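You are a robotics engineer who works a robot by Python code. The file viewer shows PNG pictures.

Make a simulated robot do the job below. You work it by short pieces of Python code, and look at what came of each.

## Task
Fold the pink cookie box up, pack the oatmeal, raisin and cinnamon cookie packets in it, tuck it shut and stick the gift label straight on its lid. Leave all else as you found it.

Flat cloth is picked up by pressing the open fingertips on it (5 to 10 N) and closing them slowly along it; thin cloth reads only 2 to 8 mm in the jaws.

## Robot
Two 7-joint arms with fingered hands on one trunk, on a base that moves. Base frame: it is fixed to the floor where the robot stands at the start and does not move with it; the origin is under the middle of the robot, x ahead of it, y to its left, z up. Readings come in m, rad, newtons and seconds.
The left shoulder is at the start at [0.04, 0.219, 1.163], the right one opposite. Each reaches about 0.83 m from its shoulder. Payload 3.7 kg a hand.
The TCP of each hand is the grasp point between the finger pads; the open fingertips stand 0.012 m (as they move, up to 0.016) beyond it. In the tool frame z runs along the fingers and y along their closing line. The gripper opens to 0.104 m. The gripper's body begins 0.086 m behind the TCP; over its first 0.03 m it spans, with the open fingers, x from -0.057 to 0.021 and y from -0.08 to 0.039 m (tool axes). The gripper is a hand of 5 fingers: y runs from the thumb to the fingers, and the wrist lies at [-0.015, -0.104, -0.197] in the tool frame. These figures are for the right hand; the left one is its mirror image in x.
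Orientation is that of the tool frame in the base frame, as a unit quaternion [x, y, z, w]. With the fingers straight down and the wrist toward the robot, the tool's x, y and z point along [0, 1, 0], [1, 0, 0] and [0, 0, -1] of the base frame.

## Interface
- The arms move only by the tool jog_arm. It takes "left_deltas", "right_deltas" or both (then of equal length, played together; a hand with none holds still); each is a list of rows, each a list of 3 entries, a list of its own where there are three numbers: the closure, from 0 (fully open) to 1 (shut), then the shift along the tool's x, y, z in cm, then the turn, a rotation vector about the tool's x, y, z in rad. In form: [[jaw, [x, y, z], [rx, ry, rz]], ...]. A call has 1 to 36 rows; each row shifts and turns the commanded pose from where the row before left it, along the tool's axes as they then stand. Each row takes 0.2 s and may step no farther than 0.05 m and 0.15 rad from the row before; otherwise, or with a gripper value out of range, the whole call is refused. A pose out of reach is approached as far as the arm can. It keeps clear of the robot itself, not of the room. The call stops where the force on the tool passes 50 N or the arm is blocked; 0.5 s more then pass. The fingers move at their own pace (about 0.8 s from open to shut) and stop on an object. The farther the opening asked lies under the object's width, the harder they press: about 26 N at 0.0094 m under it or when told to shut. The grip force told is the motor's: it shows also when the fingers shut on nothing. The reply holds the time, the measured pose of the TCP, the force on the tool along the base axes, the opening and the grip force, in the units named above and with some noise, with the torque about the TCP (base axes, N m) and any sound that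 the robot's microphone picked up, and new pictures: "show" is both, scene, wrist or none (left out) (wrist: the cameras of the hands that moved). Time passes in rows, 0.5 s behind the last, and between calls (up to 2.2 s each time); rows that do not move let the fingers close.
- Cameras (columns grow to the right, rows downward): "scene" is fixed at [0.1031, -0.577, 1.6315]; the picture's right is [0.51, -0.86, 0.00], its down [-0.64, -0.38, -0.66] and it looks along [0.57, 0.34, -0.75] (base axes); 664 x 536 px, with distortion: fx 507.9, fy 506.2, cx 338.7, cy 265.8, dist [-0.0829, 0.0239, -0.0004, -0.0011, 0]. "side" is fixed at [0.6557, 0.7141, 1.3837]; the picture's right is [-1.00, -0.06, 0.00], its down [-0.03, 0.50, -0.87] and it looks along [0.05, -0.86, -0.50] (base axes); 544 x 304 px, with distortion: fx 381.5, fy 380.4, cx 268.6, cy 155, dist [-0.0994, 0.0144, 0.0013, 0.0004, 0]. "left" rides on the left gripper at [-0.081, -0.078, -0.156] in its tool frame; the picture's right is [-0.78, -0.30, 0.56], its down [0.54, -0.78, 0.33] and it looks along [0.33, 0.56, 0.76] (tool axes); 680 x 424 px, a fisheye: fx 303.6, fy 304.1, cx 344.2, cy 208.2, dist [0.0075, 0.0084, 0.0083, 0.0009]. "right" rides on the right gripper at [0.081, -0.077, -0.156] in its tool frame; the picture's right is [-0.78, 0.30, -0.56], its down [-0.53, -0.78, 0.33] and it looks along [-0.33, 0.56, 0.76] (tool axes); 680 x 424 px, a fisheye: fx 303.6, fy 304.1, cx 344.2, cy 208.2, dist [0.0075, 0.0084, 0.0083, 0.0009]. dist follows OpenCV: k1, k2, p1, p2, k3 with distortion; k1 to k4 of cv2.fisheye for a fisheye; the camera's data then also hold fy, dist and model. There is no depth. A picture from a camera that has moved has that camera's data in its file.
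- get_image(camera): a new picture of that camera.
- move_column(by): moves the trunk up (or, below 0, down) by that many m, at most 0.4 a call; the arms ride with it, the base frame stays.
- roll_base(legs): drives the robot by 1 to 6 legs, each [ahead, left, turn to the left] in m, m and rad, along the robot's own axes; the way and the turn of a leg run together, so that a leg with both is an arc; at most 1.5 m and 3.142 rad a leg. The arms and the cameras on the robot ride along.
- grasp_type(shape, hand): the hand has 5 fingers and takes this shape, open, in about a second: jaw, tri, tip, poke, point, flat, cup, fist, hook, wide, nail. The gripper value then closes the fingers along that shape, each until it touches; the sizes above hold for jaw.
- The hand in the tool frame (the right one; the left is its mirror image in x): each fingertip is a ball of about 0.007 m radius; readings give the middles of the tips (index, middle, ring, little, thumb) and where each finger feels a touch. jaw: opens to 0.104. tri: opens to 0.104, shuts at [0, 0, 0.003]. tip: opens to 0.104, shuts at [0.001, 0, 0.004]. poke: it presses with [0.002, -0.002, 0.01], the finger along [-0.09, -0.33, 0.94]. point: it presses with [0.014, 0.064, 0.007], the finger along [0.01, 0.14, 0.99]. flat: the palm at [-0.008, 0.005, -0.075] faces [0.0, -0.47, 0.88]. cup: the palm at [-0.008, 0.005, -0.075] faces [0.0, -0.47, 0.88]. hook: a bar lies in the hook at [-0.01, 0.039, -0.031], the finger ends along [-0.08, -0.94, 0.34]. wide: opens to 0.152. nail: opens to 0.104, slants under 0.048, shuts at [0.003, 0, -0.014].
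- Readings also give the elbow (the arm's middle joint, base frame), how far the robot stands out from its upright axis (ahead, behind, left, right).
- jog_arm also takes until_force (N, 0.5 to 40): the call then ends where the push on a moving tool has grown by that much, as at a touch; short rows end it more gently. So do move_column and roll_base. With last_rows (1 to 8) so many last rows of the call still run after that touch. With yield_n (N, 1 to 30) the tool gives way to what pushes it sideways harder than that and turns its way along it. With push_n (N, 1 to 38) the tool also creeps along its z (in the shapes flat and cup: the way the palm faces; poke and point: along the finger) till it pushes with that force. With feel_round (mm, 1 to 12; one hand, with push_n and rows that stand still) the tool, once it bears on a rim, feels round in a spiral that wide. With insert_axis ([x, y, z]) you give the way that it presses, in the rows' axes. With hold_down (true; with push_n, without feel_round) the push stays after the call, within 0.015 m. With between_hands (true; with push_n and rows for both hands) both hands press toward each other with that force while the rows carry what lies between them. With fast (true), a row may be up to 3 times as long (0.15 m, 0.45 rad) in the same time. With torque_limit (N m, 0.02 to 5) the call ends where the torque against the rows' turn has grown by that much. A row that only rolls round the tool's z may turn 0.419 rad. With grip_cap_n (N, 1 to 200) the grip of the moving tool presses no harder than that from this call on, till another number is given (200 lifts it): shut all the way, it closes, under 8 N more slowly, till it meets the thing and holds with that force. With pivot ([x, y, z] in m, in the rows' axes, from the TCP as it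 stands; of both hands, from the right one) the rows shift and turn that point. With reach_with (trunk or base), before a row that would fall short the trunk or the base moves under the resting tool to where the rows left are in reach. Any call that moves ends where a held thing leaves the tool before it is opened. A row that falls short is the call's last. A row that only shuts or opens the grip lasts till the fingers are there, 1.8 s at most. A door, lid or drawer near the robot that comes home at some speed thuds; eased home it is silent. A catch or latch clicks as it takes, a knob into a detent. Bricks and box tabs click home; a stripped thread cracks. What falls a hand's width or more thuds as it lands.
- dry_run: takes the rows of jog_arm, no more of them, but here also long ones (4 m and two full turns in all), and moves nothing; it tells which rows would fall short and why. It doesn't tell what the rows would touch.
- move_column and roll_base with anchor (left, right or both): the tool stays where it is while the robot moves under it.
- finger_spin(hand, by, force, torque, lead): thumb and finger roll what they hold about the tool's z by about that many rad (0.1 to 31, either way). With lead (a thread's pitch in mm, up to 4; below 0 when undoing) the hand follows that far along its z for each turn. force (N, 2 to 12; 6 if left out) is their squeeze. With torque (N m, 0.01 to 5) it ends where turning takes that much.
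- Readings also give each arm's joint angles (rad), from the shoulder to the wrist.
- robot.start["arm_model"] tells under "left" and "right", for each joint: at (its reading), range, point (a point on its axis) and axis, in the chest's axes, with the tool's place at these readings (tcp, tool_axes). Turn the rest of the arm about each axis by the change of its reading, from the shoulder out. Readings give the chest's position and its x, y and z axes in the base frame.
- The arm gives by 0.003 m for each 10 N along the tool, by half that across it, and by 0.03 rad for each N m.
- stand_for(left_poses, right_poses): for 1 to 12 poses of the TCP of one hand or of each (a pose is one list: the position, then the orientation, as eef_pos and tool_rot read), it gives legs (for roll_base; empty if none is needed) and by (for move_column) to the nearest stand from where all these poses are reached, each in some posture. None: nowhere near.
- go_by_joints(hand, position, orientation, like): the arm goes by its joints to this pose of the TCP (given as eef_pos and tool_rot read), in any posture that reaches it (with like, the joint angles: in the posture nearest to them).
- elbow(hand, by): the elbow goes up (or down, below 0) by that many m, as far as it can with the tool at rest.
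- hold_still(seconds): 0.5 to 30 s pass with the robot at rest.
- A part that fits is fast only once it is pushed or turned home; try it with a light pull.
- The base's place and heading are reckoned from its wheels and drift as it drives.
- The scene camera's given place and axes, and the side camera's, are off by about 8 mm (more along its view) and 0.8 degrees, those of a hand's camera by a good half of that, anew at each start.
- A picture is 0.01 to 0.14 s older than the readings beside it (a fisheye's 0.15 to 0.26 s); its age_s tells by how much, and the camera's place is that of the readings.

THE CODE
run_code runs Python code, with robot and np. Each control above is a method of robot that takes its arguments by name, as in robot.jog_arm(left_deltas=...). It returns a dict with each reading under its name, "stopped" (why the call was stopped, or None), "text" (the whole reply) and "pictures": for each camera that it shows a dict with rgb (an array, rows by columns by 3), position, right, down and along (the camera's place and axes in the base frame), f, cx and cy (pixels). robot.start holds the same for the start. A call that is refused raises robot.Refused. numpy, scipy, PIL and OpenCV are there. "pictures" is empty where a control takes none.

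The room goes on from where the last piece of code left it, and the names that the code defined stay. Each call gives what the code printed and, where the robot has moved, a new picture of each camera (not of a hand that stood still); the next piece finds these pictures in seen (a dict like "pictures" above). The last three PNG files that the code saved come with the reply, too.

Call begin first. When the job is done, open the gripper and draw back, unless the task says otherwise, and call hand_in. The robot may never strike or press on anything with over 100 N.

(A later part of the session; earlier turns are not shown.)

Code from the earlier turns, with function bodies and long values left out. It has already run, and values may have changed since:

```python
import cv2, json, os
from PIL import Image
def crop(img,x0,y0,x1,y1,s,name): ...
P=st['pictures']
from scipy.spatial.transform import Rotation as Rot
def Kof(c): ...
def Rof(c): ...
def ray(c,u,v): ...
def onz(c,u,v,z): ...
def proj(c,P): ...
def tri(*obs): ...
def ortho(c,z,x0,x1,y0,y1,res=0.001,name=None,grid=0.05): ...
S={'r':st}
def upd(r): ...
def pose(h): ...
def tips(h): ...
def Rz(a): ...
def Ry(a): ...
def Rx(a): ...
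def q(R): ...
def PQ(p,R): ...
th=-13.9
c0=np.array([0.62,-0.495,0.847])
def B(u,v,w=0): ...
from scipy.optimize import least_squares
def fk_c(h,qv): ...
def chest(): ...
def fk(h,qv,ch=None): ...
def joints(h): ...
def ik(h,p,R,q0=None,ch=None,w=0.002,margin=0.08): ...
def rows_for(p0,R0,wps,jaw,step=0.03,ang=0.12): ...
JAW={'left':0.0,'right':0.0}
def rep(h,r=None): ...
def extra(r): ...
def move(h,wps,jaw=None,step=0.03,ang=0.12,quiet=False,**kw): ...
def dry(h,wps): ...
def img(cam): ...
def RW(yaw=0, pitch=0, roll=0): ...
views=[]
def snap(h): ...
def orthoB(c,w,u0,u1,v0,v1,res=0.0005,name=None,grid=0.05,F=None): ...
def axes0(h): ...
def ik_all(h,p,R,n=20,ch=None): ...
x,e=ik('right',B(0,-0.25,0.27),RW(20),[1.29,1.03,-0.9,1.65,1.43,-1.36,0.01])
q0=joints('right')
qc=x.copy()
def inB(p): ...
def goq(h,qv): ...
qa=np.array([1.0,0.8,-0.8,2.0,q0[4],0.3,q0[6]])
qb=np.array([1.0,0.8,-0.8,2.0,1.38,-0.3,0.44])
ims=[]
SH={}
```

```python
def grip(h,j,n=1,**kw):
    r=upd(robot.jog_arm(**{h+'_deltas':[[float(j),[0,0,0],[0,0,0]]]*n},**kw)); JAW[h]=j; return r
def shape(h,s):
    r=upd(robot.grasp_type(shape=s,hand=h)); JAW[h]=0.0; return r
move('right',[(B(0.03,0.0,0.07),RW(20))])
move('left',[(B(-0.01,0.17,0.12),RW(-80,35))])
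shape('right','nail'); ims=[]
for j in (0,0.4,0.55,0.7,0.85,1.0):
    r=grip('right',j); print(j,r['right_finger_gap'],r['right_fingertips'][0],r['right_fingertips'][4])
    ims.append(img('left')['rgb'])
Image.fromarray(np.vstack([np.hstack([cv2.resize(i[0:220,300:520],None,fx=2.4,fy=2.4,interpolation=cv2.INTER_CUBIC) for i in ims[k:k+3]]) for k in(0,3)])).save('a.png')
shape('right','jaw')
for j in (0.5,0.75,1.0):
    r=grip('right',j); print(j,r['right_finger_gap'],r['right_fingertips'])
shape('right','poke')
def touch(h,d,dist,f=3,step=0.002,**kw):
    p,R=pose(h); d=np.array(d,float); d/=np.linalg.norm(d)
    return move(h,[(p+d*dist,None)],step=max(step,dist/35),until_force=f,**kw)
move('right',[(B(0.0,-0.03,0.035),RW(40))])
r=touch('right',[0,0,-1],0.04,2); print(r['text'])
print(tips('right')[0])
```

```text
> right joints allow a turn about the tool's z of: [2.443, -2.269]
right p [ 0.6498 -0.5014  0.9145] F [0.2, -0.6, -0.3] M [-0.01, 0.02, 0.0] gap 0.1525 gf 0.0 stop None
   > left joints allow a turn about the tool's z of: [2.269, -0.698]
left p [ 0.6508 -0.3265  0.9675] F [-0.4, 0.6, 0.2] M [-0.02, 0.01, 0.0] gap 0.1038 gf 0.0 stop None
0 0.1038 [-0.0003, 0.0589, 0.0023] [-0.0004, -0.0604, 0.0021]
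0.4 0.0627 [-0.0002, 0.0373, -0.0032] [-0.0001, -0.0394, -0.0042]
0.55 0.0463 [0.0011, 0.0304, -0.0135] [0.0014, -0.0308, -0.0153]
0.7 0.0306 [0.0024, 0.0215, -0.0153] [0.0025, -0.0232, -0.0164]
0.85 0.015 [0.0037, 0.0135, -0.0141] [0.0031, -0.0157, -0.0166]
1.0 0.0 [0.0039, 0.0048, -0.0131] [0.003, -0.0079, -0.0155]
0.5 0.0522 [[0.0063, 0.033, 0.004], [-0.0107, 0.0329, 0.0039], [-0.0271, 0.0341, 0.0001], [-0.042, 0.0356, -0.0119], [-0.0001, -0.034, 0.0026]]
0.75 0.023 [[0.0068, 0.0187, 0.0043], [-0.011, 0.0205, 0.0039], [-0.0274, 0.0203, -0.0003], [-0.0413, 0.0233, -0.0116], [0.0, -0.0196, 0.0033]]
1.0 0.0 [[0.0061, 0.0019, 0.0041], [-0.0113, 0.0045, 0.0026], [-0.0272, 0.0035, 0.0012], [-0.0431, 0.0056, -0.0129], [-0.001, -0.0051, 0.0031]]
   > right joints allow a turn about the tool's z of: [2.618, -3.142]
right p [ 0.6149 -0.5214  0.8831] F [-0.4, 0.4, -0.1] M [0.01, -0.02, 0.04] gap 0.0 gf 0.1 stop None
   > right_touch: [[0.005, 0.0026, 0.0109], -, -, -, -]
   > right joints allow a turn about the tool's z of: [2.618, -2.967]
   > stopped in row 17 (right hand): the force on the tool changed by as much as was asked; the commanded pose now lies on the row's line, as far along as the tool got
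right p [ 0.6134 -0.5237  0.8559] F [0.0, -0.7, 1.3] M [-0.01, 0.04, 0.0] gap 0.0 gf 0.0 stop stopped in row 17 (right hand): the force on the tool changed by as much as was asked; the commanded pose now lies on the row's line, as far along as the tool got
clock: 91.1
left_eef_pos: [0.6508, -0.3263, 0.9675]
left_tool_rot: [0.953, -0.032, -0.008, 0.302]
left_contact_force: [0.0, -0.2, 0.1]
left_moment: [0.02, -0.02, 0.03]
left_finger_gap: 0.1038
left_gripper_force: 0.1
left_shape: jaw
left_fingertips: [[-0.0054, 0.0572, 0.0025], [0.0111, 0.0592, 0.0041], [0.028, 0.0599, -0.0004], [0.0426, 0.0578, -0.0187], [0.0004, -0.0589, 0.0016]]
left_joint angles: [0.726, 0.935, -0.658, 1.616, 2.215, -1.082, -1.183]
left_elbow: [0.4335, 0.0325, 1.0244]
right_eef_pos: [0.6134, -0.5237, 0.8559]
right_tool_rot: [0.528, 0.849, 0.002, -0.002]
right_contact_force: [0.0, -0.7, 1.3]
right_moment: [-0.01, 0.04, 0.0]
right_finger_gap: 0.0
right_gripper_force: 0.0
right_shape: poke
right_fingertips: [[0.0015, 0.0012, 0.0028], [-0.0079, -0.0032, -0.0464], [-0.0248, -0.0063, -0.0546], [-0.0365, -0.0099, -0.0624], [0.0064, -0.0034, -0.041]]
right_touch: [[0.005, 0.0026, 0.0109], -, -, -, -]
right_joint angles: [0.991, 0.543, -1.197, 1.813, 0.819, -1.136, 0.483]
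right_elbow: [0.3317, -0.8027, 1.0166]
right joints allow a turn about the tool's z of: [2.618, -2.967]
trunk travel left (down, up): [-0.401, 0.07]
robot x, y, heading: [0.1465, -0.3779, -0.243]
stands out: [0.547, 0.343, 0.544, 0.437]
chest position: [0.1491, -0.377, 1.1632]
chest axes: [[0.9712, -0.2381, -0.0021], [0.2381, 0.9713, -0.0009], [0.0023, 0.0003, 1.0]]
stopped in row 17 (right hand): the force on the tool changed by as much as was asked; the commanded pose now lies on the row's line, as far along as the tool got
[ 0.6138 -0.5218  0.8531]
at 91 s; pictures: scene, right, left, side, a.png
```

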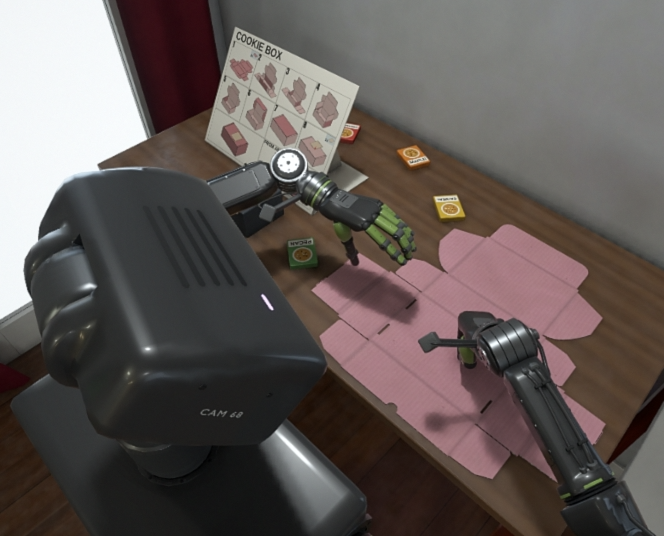

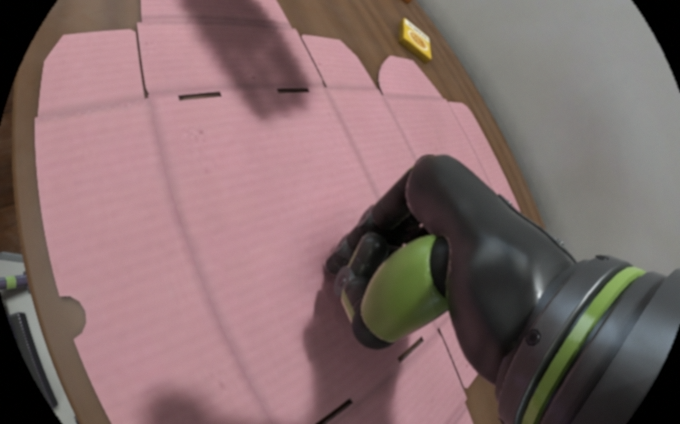

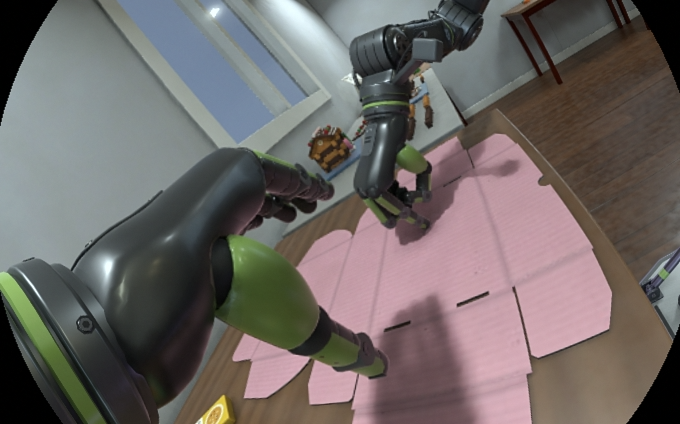

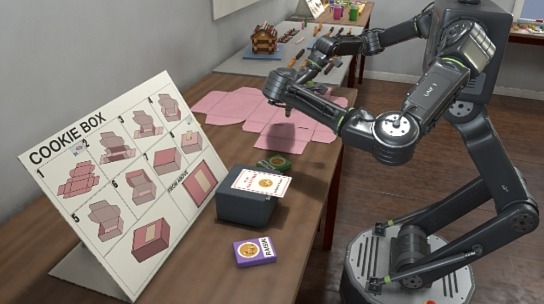

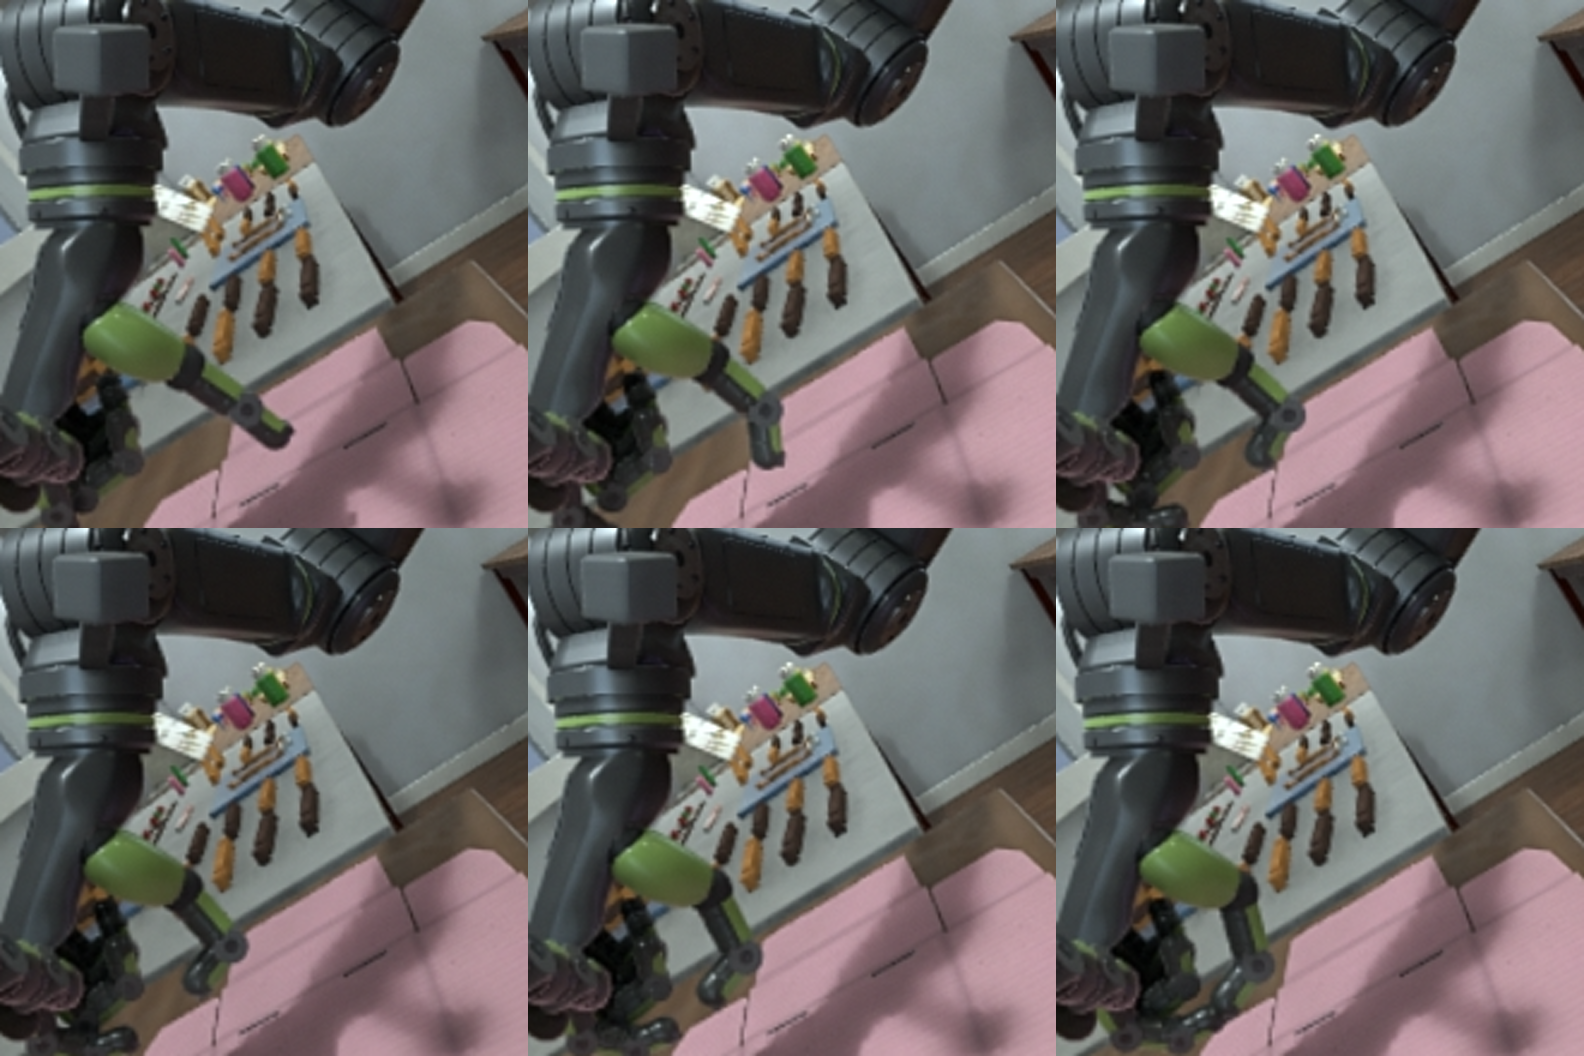

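```python
move('right',[(B(0.0,-0.03,0.06),None)],quiet=True)
from scipy.ndimage import map_coordinates, gaussian_filter1d
ZB=0.8455
allv=list(views)
sc=dict(P['scene']);sc['hand']='scene';allv.append(sc)
sd=dict(P['side']);sd['hand']='side';allv.append(sd)
for c in views:
    p,R=c['tool']; print(c['hand'],R.T@(c['position']-p),R.T@c['along'])
# dims: front edge, ear end, flap end, tuck end, tuck side, dust end, flap side at root, flap side at end
D0=np.array([0.153,0.188,0.278,0.367,0.104,0.176,0.073,0.070])
def segs(D):
    s=[]
    for g in(1,-1):
        s+=[((-D[0],g*0.025),(-D[0],g*0.105),(-1,0)),((-0.13,g*D[1]),(-0.09,g*D[1]),(0,g)),((0.088,g*D[1]),(0.128,g*D[1]),(0,g)),
            ((-0.018,g*D[2]),(0.018,g*D[2]),(0,g)),((D[3],g*0.005),(D[3],g*0.075),(1,0)),((0.31,g*D[4]),(0.34,g*D[4]),(0,g)),((0.225,g*D[5]),(0.26,g*D[5]),(0,g)),
            ((D[6],g*0.215),(D[7],g*0.265),(1,0)),((-D[6],g*0.215),(-D[7],g*0.265),(-1,0))]
    return s
IDX={'left':0,'right':1,'scene':2,'side':3}
def corr(c,X):
    k=IDX[c['hand']]; d=X[6*k:6*k+6]; R=Rof(c); R2=R@Rot.from_rotvec(d[3:]).as_matrix(); o=dict(c)
    o['position']=np.array(c['position'])+R@d[:3]; o['right'],o['down'],o['along']=R2.T; return o
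def FB(X): 
    return lambda u,v,w=0: np.array([X[24],X[25],ZB])+Rz(X[26])@np.array([u,v,w])
X=np.r_[np.zeros(24),c0[0]-0.006,c0[1]+0.002,th,D0]
def detect(X,rng_):
    obs=[];F=FB(X)
    for vi,c in enumerate(allv):
        cc=corr(c,X); im=c['rgb'].astype(float)
        ch=[im[...,k] for k in range(3)]
        for si,(a,b,n) in enumerate(segs(X[27:])):
            for t in np.linspace(0,1,4):
                p=np.array(a)*(1-t)+np.array(b)*t; s=np.arange(-rng_-0.004,rng_+0.004,0.0002)
                Pw=np.array([F(*(p+np.array(n)*k)) for k in s]); uv=proj(cc,Pw)
                H,W=im.shape[:2]
                if uv.min()<2 or uv[:,0].max()>W-3 or uv[:,1].max()>H-3: continue
                v=np.array([map_coordinates(k,[uv[:,1],uv[:,0]],order=1) for k in ch])
                g=gaussian_filter1d(v[2],4,order=1); g[:18]=0;g[-18:]=0; i=np.argmin(g)
                if i<19 or i>len(s)-20: continue
                pin=v[:,i-16];po=v[:,i+16]
                if not(pin[0]>pin[1]*1.1 and pin[2]>pin[1]*0.98 and pin[0]>130 and po[0]>po[2]*1.1 and po[0]>55 and po[2]<pin[2]*0.75): continue
                obs.append((vi,si,uv[i]))
    return obs
def resid(X,obs):
    out=[];sg=segs(X[27:]);Rb=Rz(X[26]);cs={}
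    for vi,si,(nx,ny) in obs:
        if vi not in cs: cs[vi]=corr(allv[vi],X)
        cc=cs[vi]; d=Rof(cc)@np.array([nx,ny,1]);o=cc['position'];t=(ZB-o[2])/d[2];p=Rb.T@(o+d*t-np.array([X[24],X[25],ZB]))
        a,b,n=sg[si];e=np.array(b)-np.array(a);nn=np.array([-e[1],e[0]])/np.linalg.norm(e)
        out.append((p[:2]-a)@nn/(0.0004+0.001*np.linalg.norm(d*t)))
    pri=np.r_[X[:12]/np.tile([.004]*3+[.008]*3,2),X[12:24]/np.tile([.015]*3+[.015]*3,2)]
    return np.r_[out,pri]
for rg in(0.018,0.010,0.005):
    ob=detect(X,rg); ob2=[]
    for vi,si,uv in ob:
        o,d=ray(allv[vi],*uv); d=Rof(allv[vi]).T@d; ob2.append((vi,si,d[:2]/d[2]))
    s=least_squares(resid,X,args=(ob2,),loss='soft_l1',x_scale=np.r_[[0.01]*26,1,[0.01]*8],max_nfev=25); X=s.x
    print(len(ob),np.median(abs(s.fun)),X[24:])
print(X[:24].reshape(4,6))
for vi in range(len(allv)):
    e=[s.fun[i] for i,o in enumerate(ob2) if o[0]==vi]; print(vi,allv[vi]['hand'],len(e),np.round(np.sqrt(np.mean(np.square(e))),2) if e else None)
```

```text
left [-0.0814 -0.0772 -0.1562] [0.3411 0.5554 0.7584]
left [-0.0821 -0.0759 -0.1557] [0.3345 0.5564 0.7607]
left [-0.0818 -0.0777 -0.1573] [0.3338 0.5582 0.7595]
right [ 0.0814 -0.0759 -0.156 ] [-0.3351  0.5539  0.7622]
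right [ 0.0819 -0.077  -0.1552] [-0.3337  0.5582  0.7597]
right [ 0.0812 -0.08   -0.156 ] [-0.331   0.5581  0.761 ]
right [ 0.0813 -0.078  -0.1577] [-0.3367  0.5552  0.7605]
right [ 0.0819 -0.0773 -0.1544] [-0.3339  0.5551  0.7618]
right [ 0.0817 -0.0788 -0.1546] [-0.3363  0.5556  0.7604]
right [ 0.0825 -0.0771 -0.1555] [-0.3342  0.5564  0.7608]
left [-0.0814 -0.076  -0.1553] [0.3348 0.5527 0.7632]
left [-0.0815 -0.0779 -0.1565] [0.338  0.553  0.7616]
603 0.589905049875809 [  0.6153  -0.4927 -13.7423   0.1529   0.1894   0.2792   0.3739   0.1052   0.1774   0.0731   0.0711]
661 0.5781307290008376 [  0.6151  -0.4927 -13.6851   0.153    0.1897   0.2795   0.3751   0.1055   0.1779   0.0732   0.0713]
678 0.5209496550888975 [  0.6151  -0.4926 -13.7074   0.153    0.1898   0.2795   0.3751   0.1055   0.178    0.0732   0.0713]
[[ 0.0009  0.002   0.01    0.0108  0.0047 -0.0054]
 [ 0.0015  0.0001 -0.0051  0.01    0.0114  0.0035]
 [-0.0037  0.0008 -0.0043 -0.0014 -0.0004  0.0046]
 [ 0.0081 -0.0008 -0.0086 -0.0106  0.0034 -0.004 ]]
0 left 56 2.01
1 left 38 1.78
2 left 30 2.45
3 right 72 0.62
4 right 63 0.6
5 right 27 0.87
6 right 61 0.99
7 right 44 1.16
8 right 56 0.83
9 right 41 1.02
10 left 40 2.15
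11 left 40 1.54
12 scene 71 0.43
13 side 39 0.61
at 92 s; pictures: scene, right, side
```

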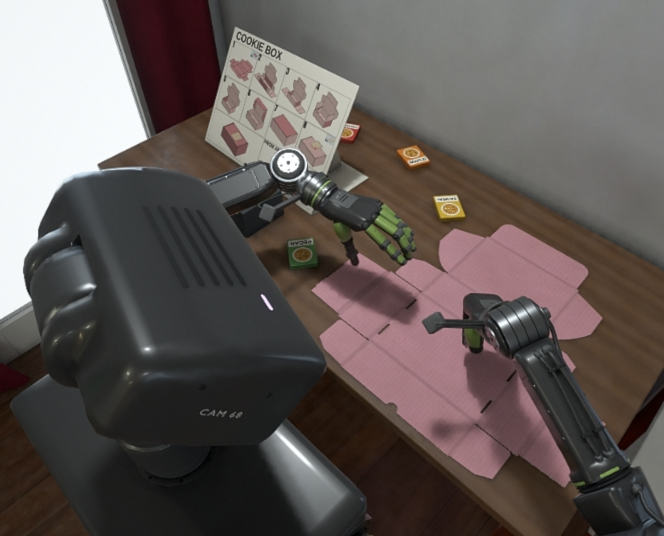

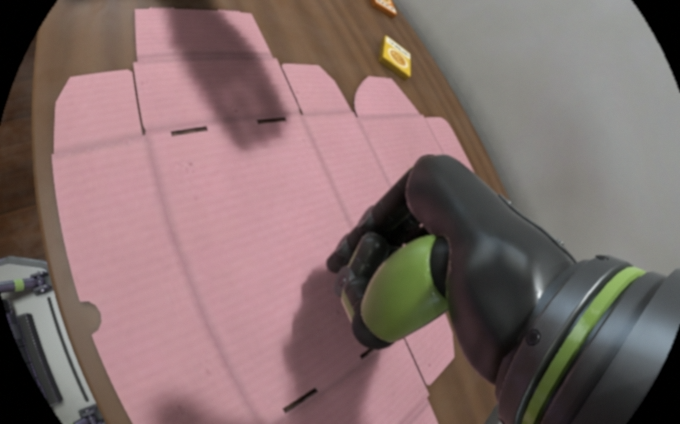

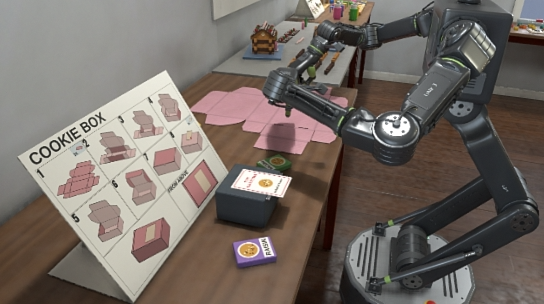

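```python
CAL=X.copy()
c0=np.array([X[24],X[25],ZB]); th=X[26]
def cam(name,c=None):
    c=dict(c if c is not None else img(name)); c['hand']=name; return corr(c,CAL)
def snap(h):
    upd(robot.hold_still(seconds=0.5)); return cam(h)
orthoB(corr(views[6],CAL),0,-0.2,0.42,-0.33,0.33,0.0005,'a.png')
orthoB(corr(sc,CAL),0,-0.2,0.42,-0.33,0.33,0.0005,'b.png')
move('right',[(B(0.0,-0.22,0.12),RW(60))],quiet=True)
shape('left','poke')
move('left',[(B(0.0,0.03,0.035),RW(-50))])
r=touch('left',[0,0,-1],0.04,2); print(tips('left')[0],inB(tips('left')[0]))
```

```text
> left joints allow a turn about the tool's z of: [2.967, -2.793]
left p [ 0.6222 -0.4656  0.88  ] F [0.6, 0.6, 0.1] M [-0.02, 0.01, 0.0] gap 0.0 gf 0.1 stop None
   > left_touch: [[-0.0054, 0.0044, 0.0111], -, -, -, -]
   > left joints allow a turn about the tool's z of: [2.967, -2.793]
   > stopped in row 16 (left hand): the force on the tool changed by as much as was asked; the commanded pose now lies on the row's line, as far along as the tool got
left p [ 0.6213 -0.4668  0.8534] F [-0.5, 0.1, 2.0] M [-0.02, 0.01, 0.03] gap 0.0 gf 0.2 stop stopped in row 16 (left hand): the force on the tool changed by as much as was asked; the commanded pose now lies on the row's line, as far along as the tool got
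[ 0.6195 -0.4675  0.8506] [-0.0016  0.0254  0.0051]
at 101 s; pictures: scene, right, left, side, a.png, b.png
```

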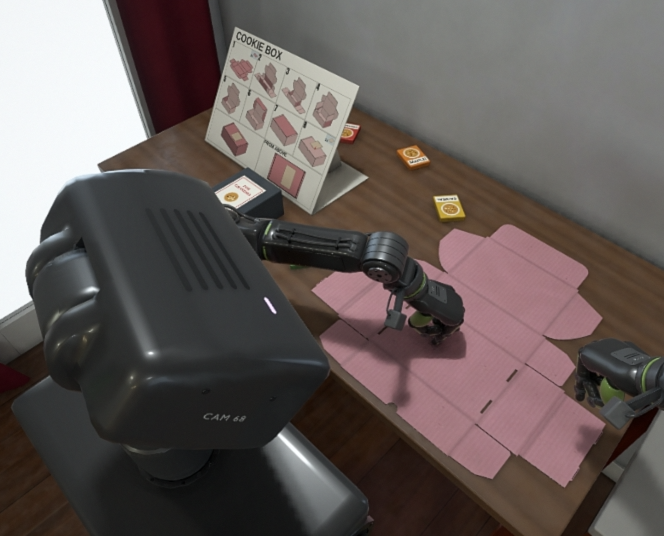

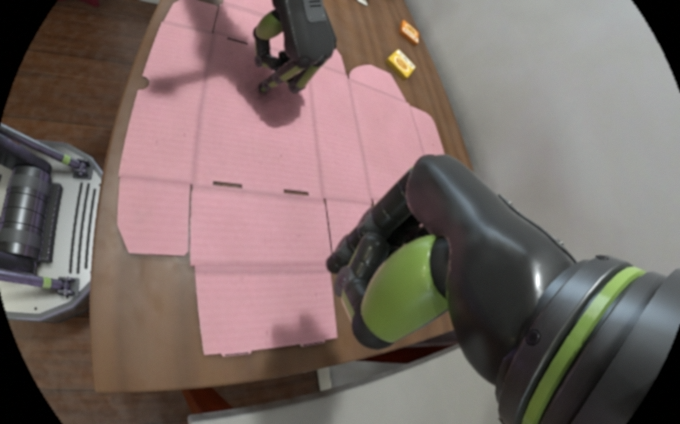

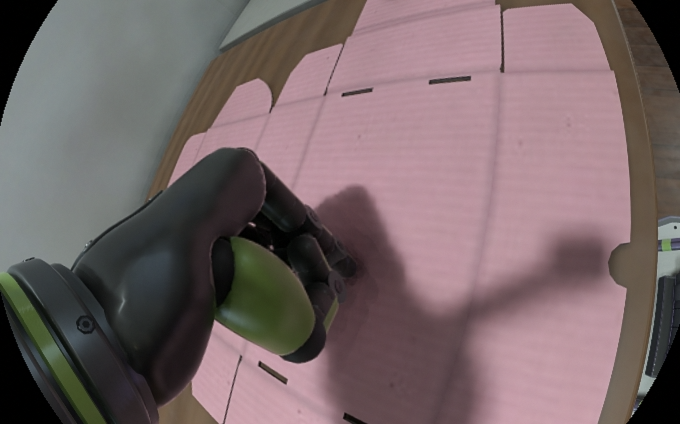

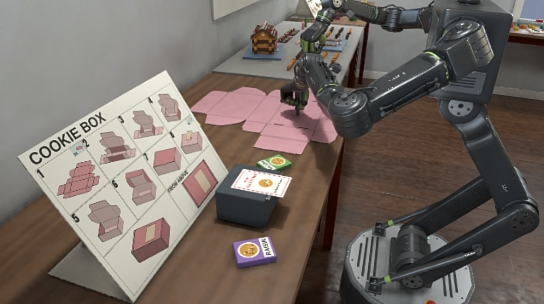

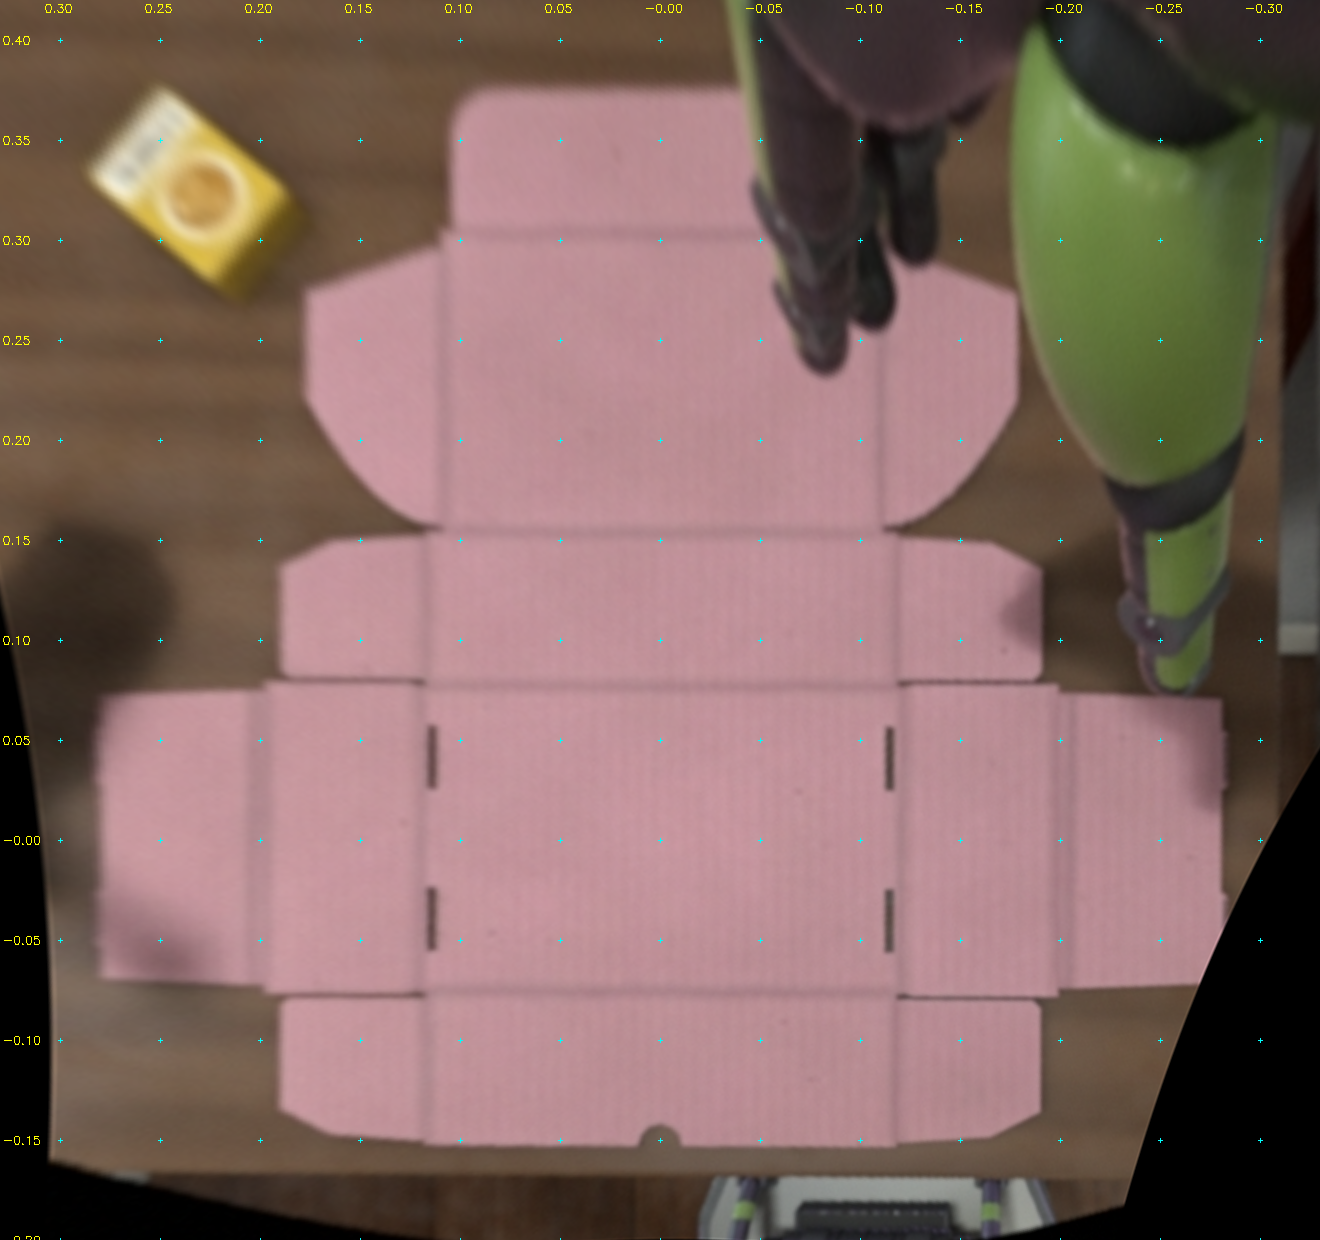

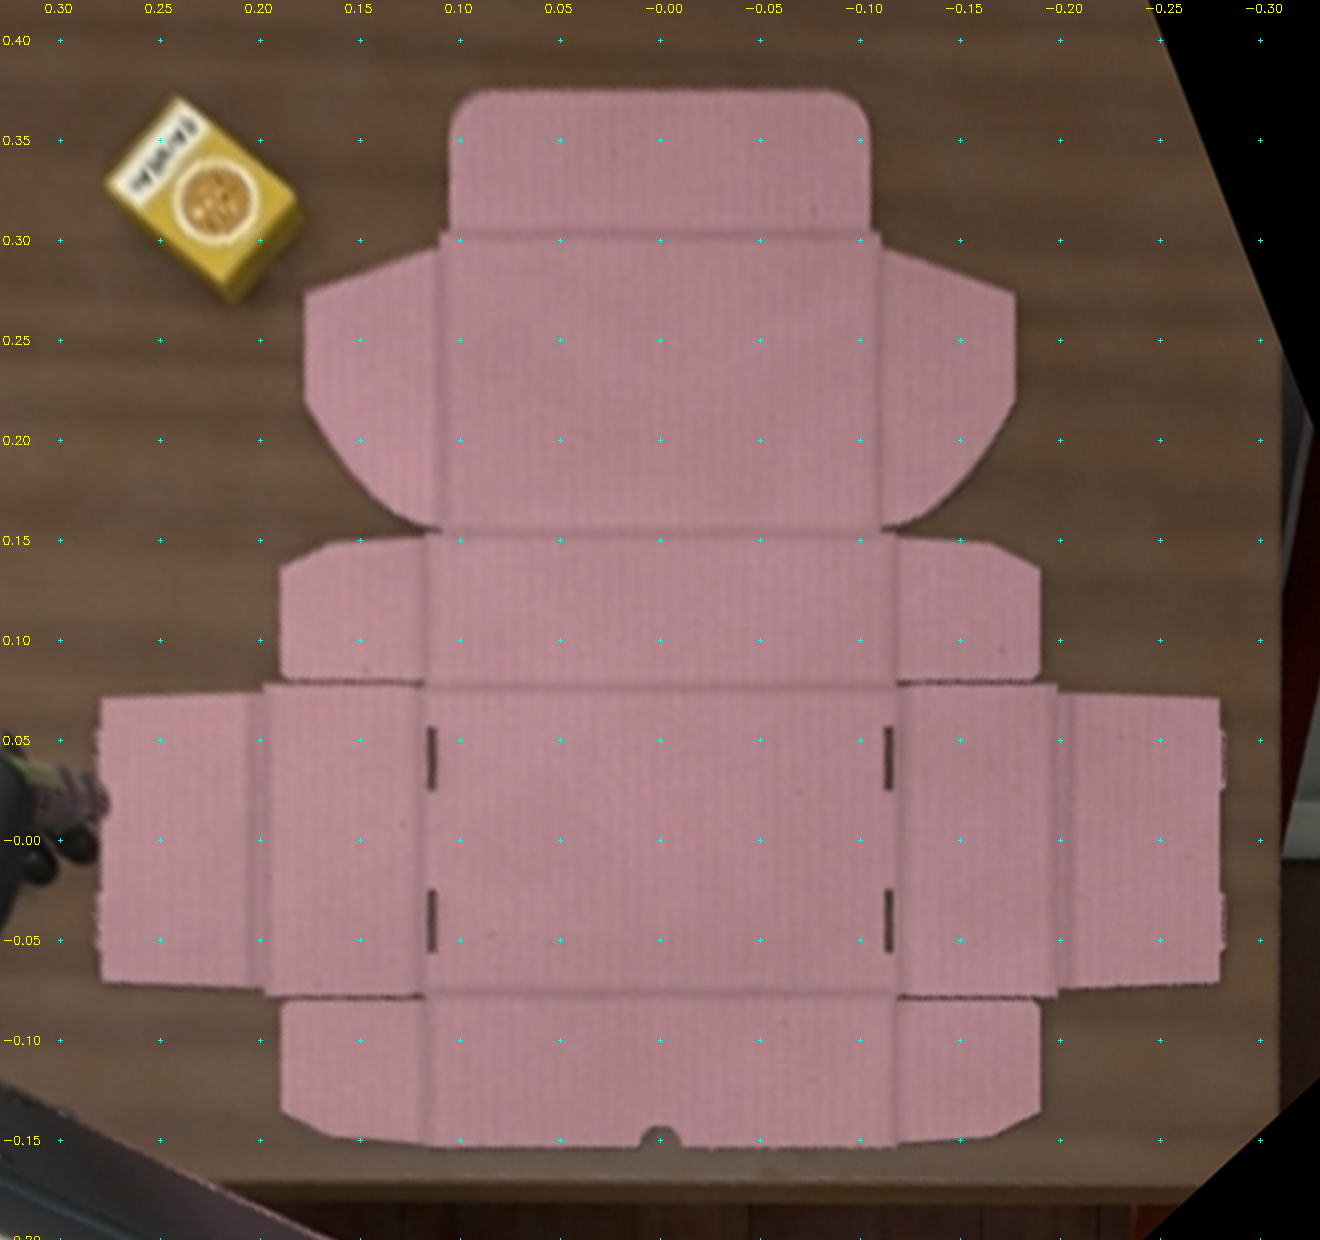

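```python
ZOFF={'left':np.array([0,0,-0.0025]),'right':np.zeros(3)}
def tipB(h,i=0): return inB(tips(h)[i]-ZOFF[h])
def at(h,pB,R,off):  # TCP position that puts the tool point off at box-frame point pB
    return B(*pB)+ZOFF[h]-R@np.array(off)
def press(h,f,n=6,**kw):
    r=upd(robot.jog_arm(**{h+'_deltas':[[JAW[h],[0,0,0],[0,0,0]]]*n},push_n=f,hold_down=True,**kw)); extra(r); rep(h); return r
move('left',[(B(0,0.03,0.03),None),(B(0.02,0.04,0.02),RW(-70))],quiet=True)
touch('left',[0,0,-1],0.025,2,quiet=True)
press('left',6)
print(tipB('left'))
shape('right','nail'); grip('right',0.6)
TH=np.array(S['r']['right_fingertips'][4]); print(TH,S['r']['right_fingertips'][0])
R=RW(10,6)
move('right',[(at('right',(-0.163,-0.07,0.07),R,TH),R),(at('right',(-0.163,-0.07,0.018),R,TH),R)])
touch('right',[0,0,-1],0.02,1.5); print(tipB('right',4),tipB('right',0))
```

```text
> left_mean force: [-0.87, -1.21, 5.11]
   > left_still pressing with: 6
   > left_touch: [[-0.0053, 0.0025, 0.0098], -, -, -, -]
   > right_mean force: [0.14, 0.0, 0.04]
   > left joints allow a turn about the tool's z of: [2.443, -3.316]
left p [ 0.6432 -0.4545  0.8526] F [-2.2, -0.3, 7.2] M [-0.03, 0.03, 0.01] gap 0.0 gf 0.1 stop None
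[0.0156 0.0438 0.0072]
[ 0.0006 -0.0277 -0.0147] [0.001, 0.0284, -0.0134]
   > left_still pressing with: 6
   > left_touch: [[-0.0044, 0.0068, 0.0103], -, -, -, -]
   > right joints allow a turn about the tool's z of: [0.349, -4.712]
right p [ 0.4716 -0.5258  0.8505] F [-0.4, -0.4, -1.1] M [0.01, 0.03, 0.0] gap 0.0418 gf 0.3 stop None
   > left_still pressing with: 6
   > left_touch: [[-0.0041, 0.007, 0.0109], -, -, -, -]
   > right joints allow a turn about the tool's z of: [0.349, -4.712]
   > stopped in row 10 (right hand): the force on the tool changed by as much as was asked; the commanded pose now lies on the row's line, as far along as the tool got
right p [ 0.4702 -0.5257  0.8352] F [0.8, 0.5, 0.7] M [0.03, 0.04, 0.02] gap 0.0418 gf 0.1 stop stopped in row 10 (right hand): the force on the tool changed by as much as was asked; the commanded pose now lies on the row's line, as far along as the tool got
[-0.1631 -0.0713  0.0017] [-0.1066 -0.0608  0.0059]
at 116 s; pictures: scene, right, left, side
```

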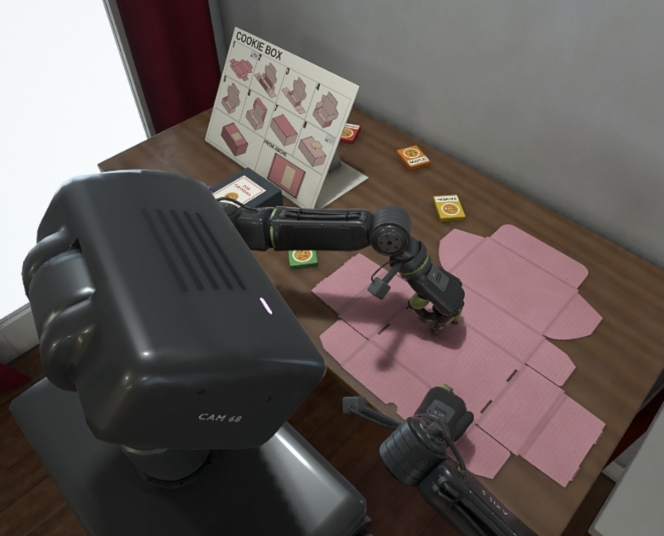

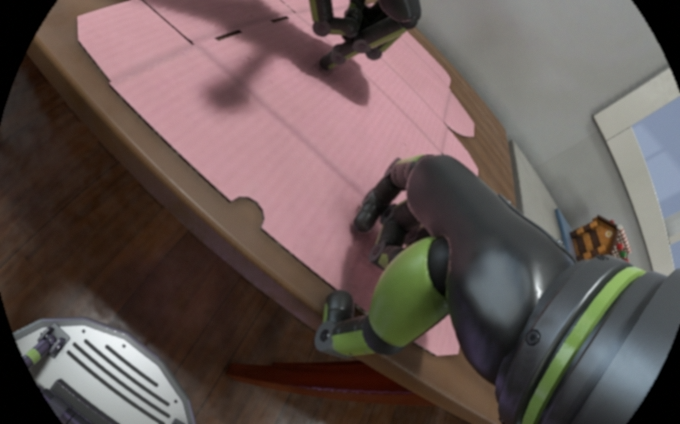

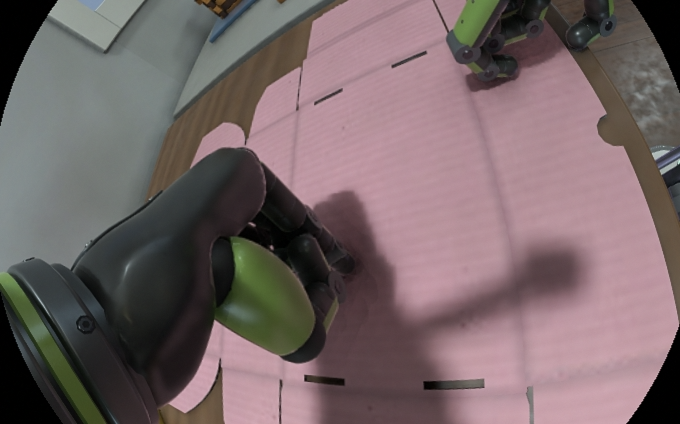

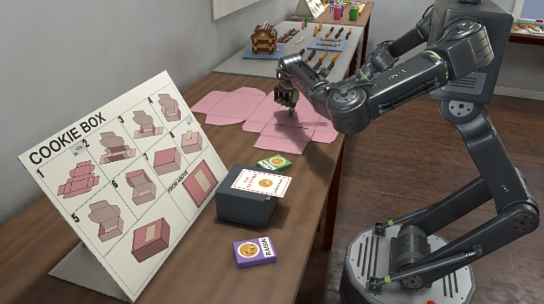

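```python
def tipto(h,pB,R=None,i=0,off=None):
    R=pose(h)[1] if R is None else R
    off=np.array(S['r'][h+'_fingertips'][i]) if off is None else off
    return (at(h,pB,R,off),R)
move('right',[tipto('right',(-0.163,-0.07,0.008),RW(10,12),4)],step=0.005,quiet=True)
r=press('right',2,n=5); print(tipB('right',4),tipB('right',0))
for k in range(3):
    p,R=pose('right')
    r=move('right',[(p+Rz(th)@np.array([0.005,0,0]),None)],step=0.001,push_n=2); print(tipB('right',4),tipB('right',0),r['left_contact_force'])
    c=img('right'); crop(c['rgb'],230,180,450,400,3,'abc'[k]+'.png')
```

```text
> left_mean force: [-0.37, 1.63, 7.04]
   > left_still pressing with: 6
   > left_touch: [[-0.0047, 0.0073, 0.0112], -, -, -, -]
   > right_mean force: [0.05, -0.04, -0.13]
   > right_still pressing with: 2
   > right joints allow a turn about the tool's z of: [1.047, -5.585]
right p [ 0.4733 -0.5236  0.842 ] F [0.6, 1.5, -0.5] M [-0.02, 0.0, 0.01] gap 0.0418 gf 0.2 stop None
[-0.1617 -0.0687  0.005 ] [-0.106  -0.0583  0.0156]
   > left_still pressing with: 6
   > left_touch: [[-0.0041, 0.0067, 0.011], -, -, -, -]
   > right_touch: [-, -, -, -, [-0.0023, -0.0278, -0.0078]]
   > right joints allow a turn about the tool's z of: [1.047, -5.585]
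right p [ 0.4766 -0.5262  0.8414] F [-2.0, 1.4, 2.6] M [0.0, 0.1, -0.01] gap 0.0421 gf 0.0 stop None
[-0.1579 -0.0704  0.0044] [-0.1022 -0.0601  0.015 ] [-0.8, 1.7, 7.0]
   > left_still pressing with: 6
   > left_touch: [[-0.0042, 0.0061, 0.012], -, -, -, -]
   > right_touch: [-, -, -, -, [-0.003, -0.0317, -0.0074]]
   > right joints allow a turn about the tool's z of: [1.047, -5.585]
right p [ 0.4839 -0.5263  0.8431] F [0.3, 0.4, 0.6] M [0.01, 0.03, 0.0] gap 0.0421 gf 0.1 stop None
[-0.1508 -0.0688  0.0061] [-0.0951 -0.0585  0.0167] [-1.1, 1.8, 8.0]
   > left_still pressing with: 6
   > left_touch: [[-0.0039, 0.007, 0.0113], -, -, -, -]
   > right joints allow a turn about the tool's z of: [0.524, -5.411]
right p [ 0.4875 -0.5272  0.8439] F [0.2, 0.5, 0.7] M [0.03, 0.02, -0.03] gap 0.043 gf 0.1 stop None
[-0.1471 -0.0688  0.0069] [-0.0914 -0.0585  0.0175] [-0.5, 1.7, 7.5]
at 122 s; pictures: scene, right, side, a.png, b.png, c.png
```

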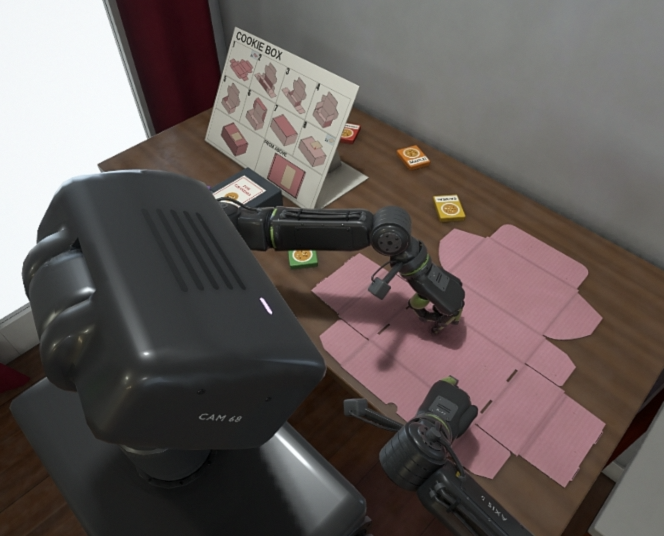

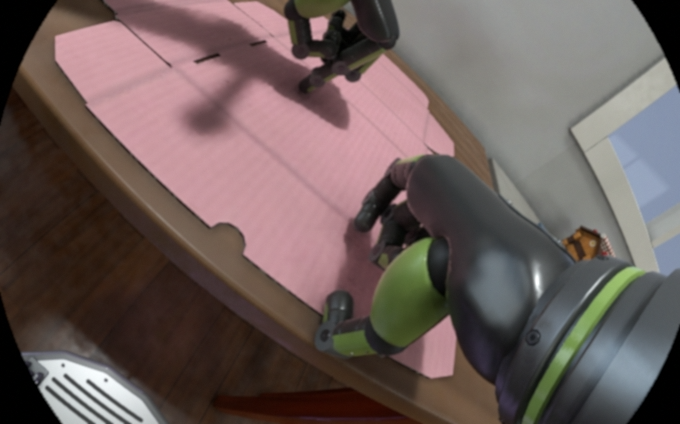

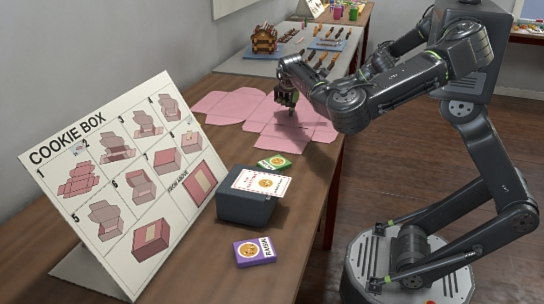

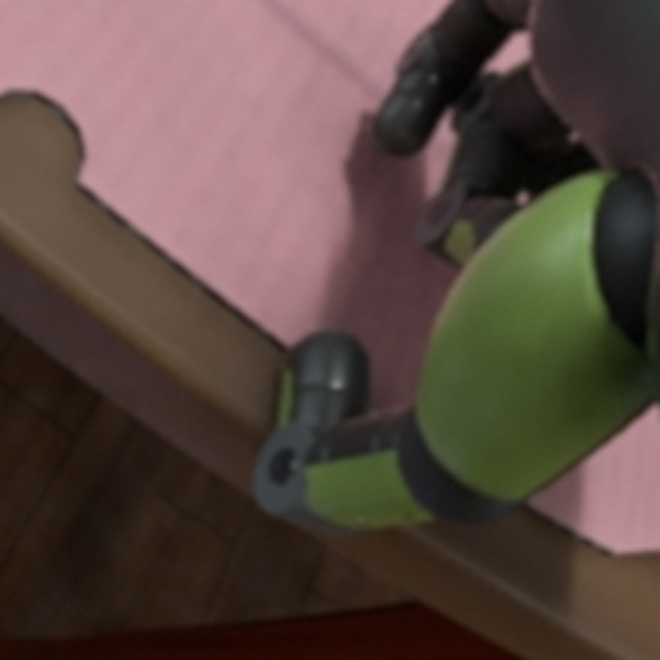

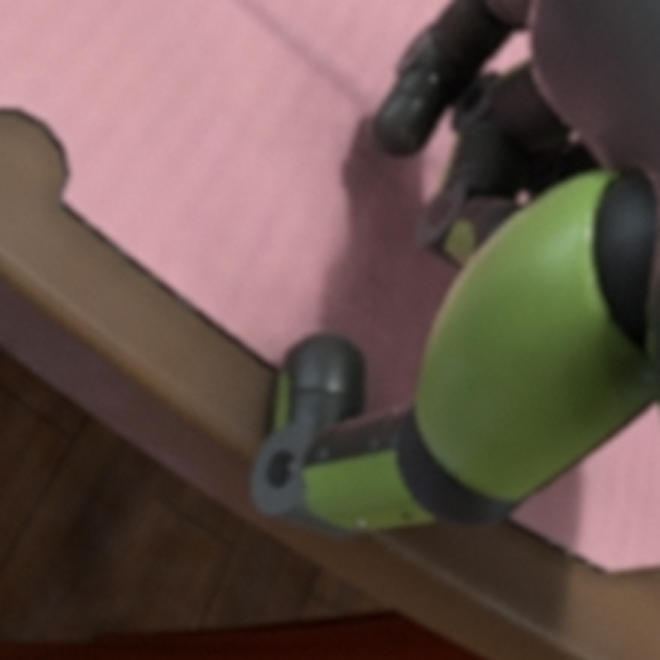

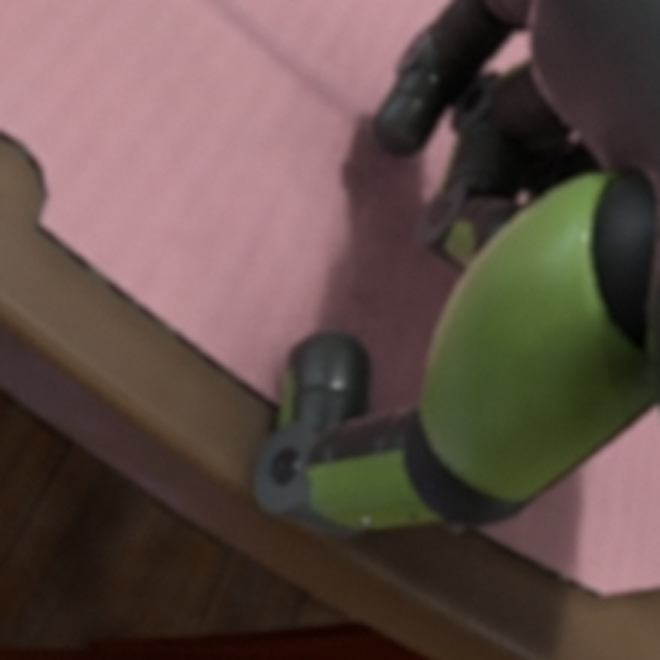

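```python
def rows_n(p0,R0,wps,jaw,ns):
    rows=[];p=np.array(p0,float);R=R0
    for wp,n in zip(wps,ns):
        pt=np.array(wp[0],float);Rt=R if wp[1] is None else wp[1]; j=wp[2] if len(wp)>2 and wp[2] is not None else jaw
        rv=Rot.from_matrix(R.T@Rt).as_rotvec(); d=(pt-p)/n; dR=Rot.from_rotvec(rv/n).as_matrix()
        for i in range(n):
            rows.append([float(j),(100*R.T@d).tolist(),(rv/n).tolist()]); R=R@dR
        p=pt;jaw=j
    return rows
def move2(wl,wr,step=0.03,ang=0.12,quiet=False,**kw):
    ns=[];cur={h:pose(h) for h in('left','right')}
    for a,b in zip(wl,wr):
        n=1
        for h,wp in(('left',a),('right',b)):
            p,R=cur[h];Rt=R if wp[1] is None else wp[1]
            n=max(n,int(np.ceil(max(np.linalg.norm(wp[0]-p)/step,np.linalg.norm(Rot.from_matrix(R.T@Rt).as_rotvec())/ang)))); cur[h]=(np.array(wp[0]),Rt)
        ns.append(n)
    rl=rows_n(*pose('left'),wl,JAW['left'],ns);rr=rows_n(*pose('right'),wr,JAW['right'],ns)
    for i in range(0,len(rl),36):
        r=upd(robot.jog_arm(left_deltas=rl[i:i+36],right_deltas=rr[i:i+36],**kw)); JAW['left']=rl[i:i+36][-1][0];JAW['right']=rr[i:i+36][-1][0]
        if not quiet: extra(r)
        if r['stopped']: break
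    if not quiet: rep('left');rep('right')
    return r
def dB(u,v,w): return Rz(th)@np.array([u,v,w],float)
def shift(h,u,v,w,**kw): return move(h,[(pose(h)[0]+dB(u,v,w),None)],**kw)
shift('right',0,-0.03,0.06,quiet=True)
shape('right','poke')
move('right',[(B(0.016,-0.10,0.03),RW(70))],quiet=True)
touch('right',[0,0,-1],0.03,2,quiet=True)
press('right',5)
d=dB(-0.06,0,0)
move2([(pose('left')[0]+d,None)],[(pose('right')[0]+d,None)],step=0.005,push_n=5,hold_down=True)
print(tipB('left'),tipB('right'))
orthoB(cam('scene'),0,-0.32,0.42,-0.33,0.33,0.0007,'a.png');
```

```text
> left_mean force: [-0.44, 1.34, 7.02]
   > left_still pressing with: 6
   > left_touch: [[-0.0048, 0.0065, 0.0114], -, -, -, -]
   > right_mean force: [0.79, 0.99, 3.81]
   > right_still pressing with: 5
   > right_touch: [[0.0049, 0.0031, 0.0111], -, -, -, -]
   > right joints allow a turn about the tool's z of: [3.142, -2.443]
right p [ 0.605  -0.5946  0.8537] F [0.9, -0.2, 5.0] M [0.06, -0.02, 0.02] gap 0.0 gf 0.0 stop None
   > left_still pressing with: 5
   > left_touch: [[-0.0037, 0.0075, 0.0112], -, -, -, -]
   > right_still pressing with: 5
   > right_touch: [[0.005, 0.0056, 0.0109], -, -, -, -]
   > left joints allow a turn about the tool's z of: [2.967, -2.793]
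   > right joints allow a turn about the tool's z of: [2.793, -2.967]
left p [ 0.5878 -0.4407  0.8546] F [2.4, 0.2, 6.1] M [-0.03, -0.03, 0.02] gap 0.0 gf 0.1 stop None
right p [ 0.5487 -0.5817  0.8537] F [2.6, -0.5, 6.5] M [0.06, 0.0, -0.01] gap 0.0 gf 0.0 stop None
[-0.0393  0.0408  0.0072] [-0.0449 -0.1005  0.0053]
at 135 s; pictures: scene, right, left, side, a.png
```

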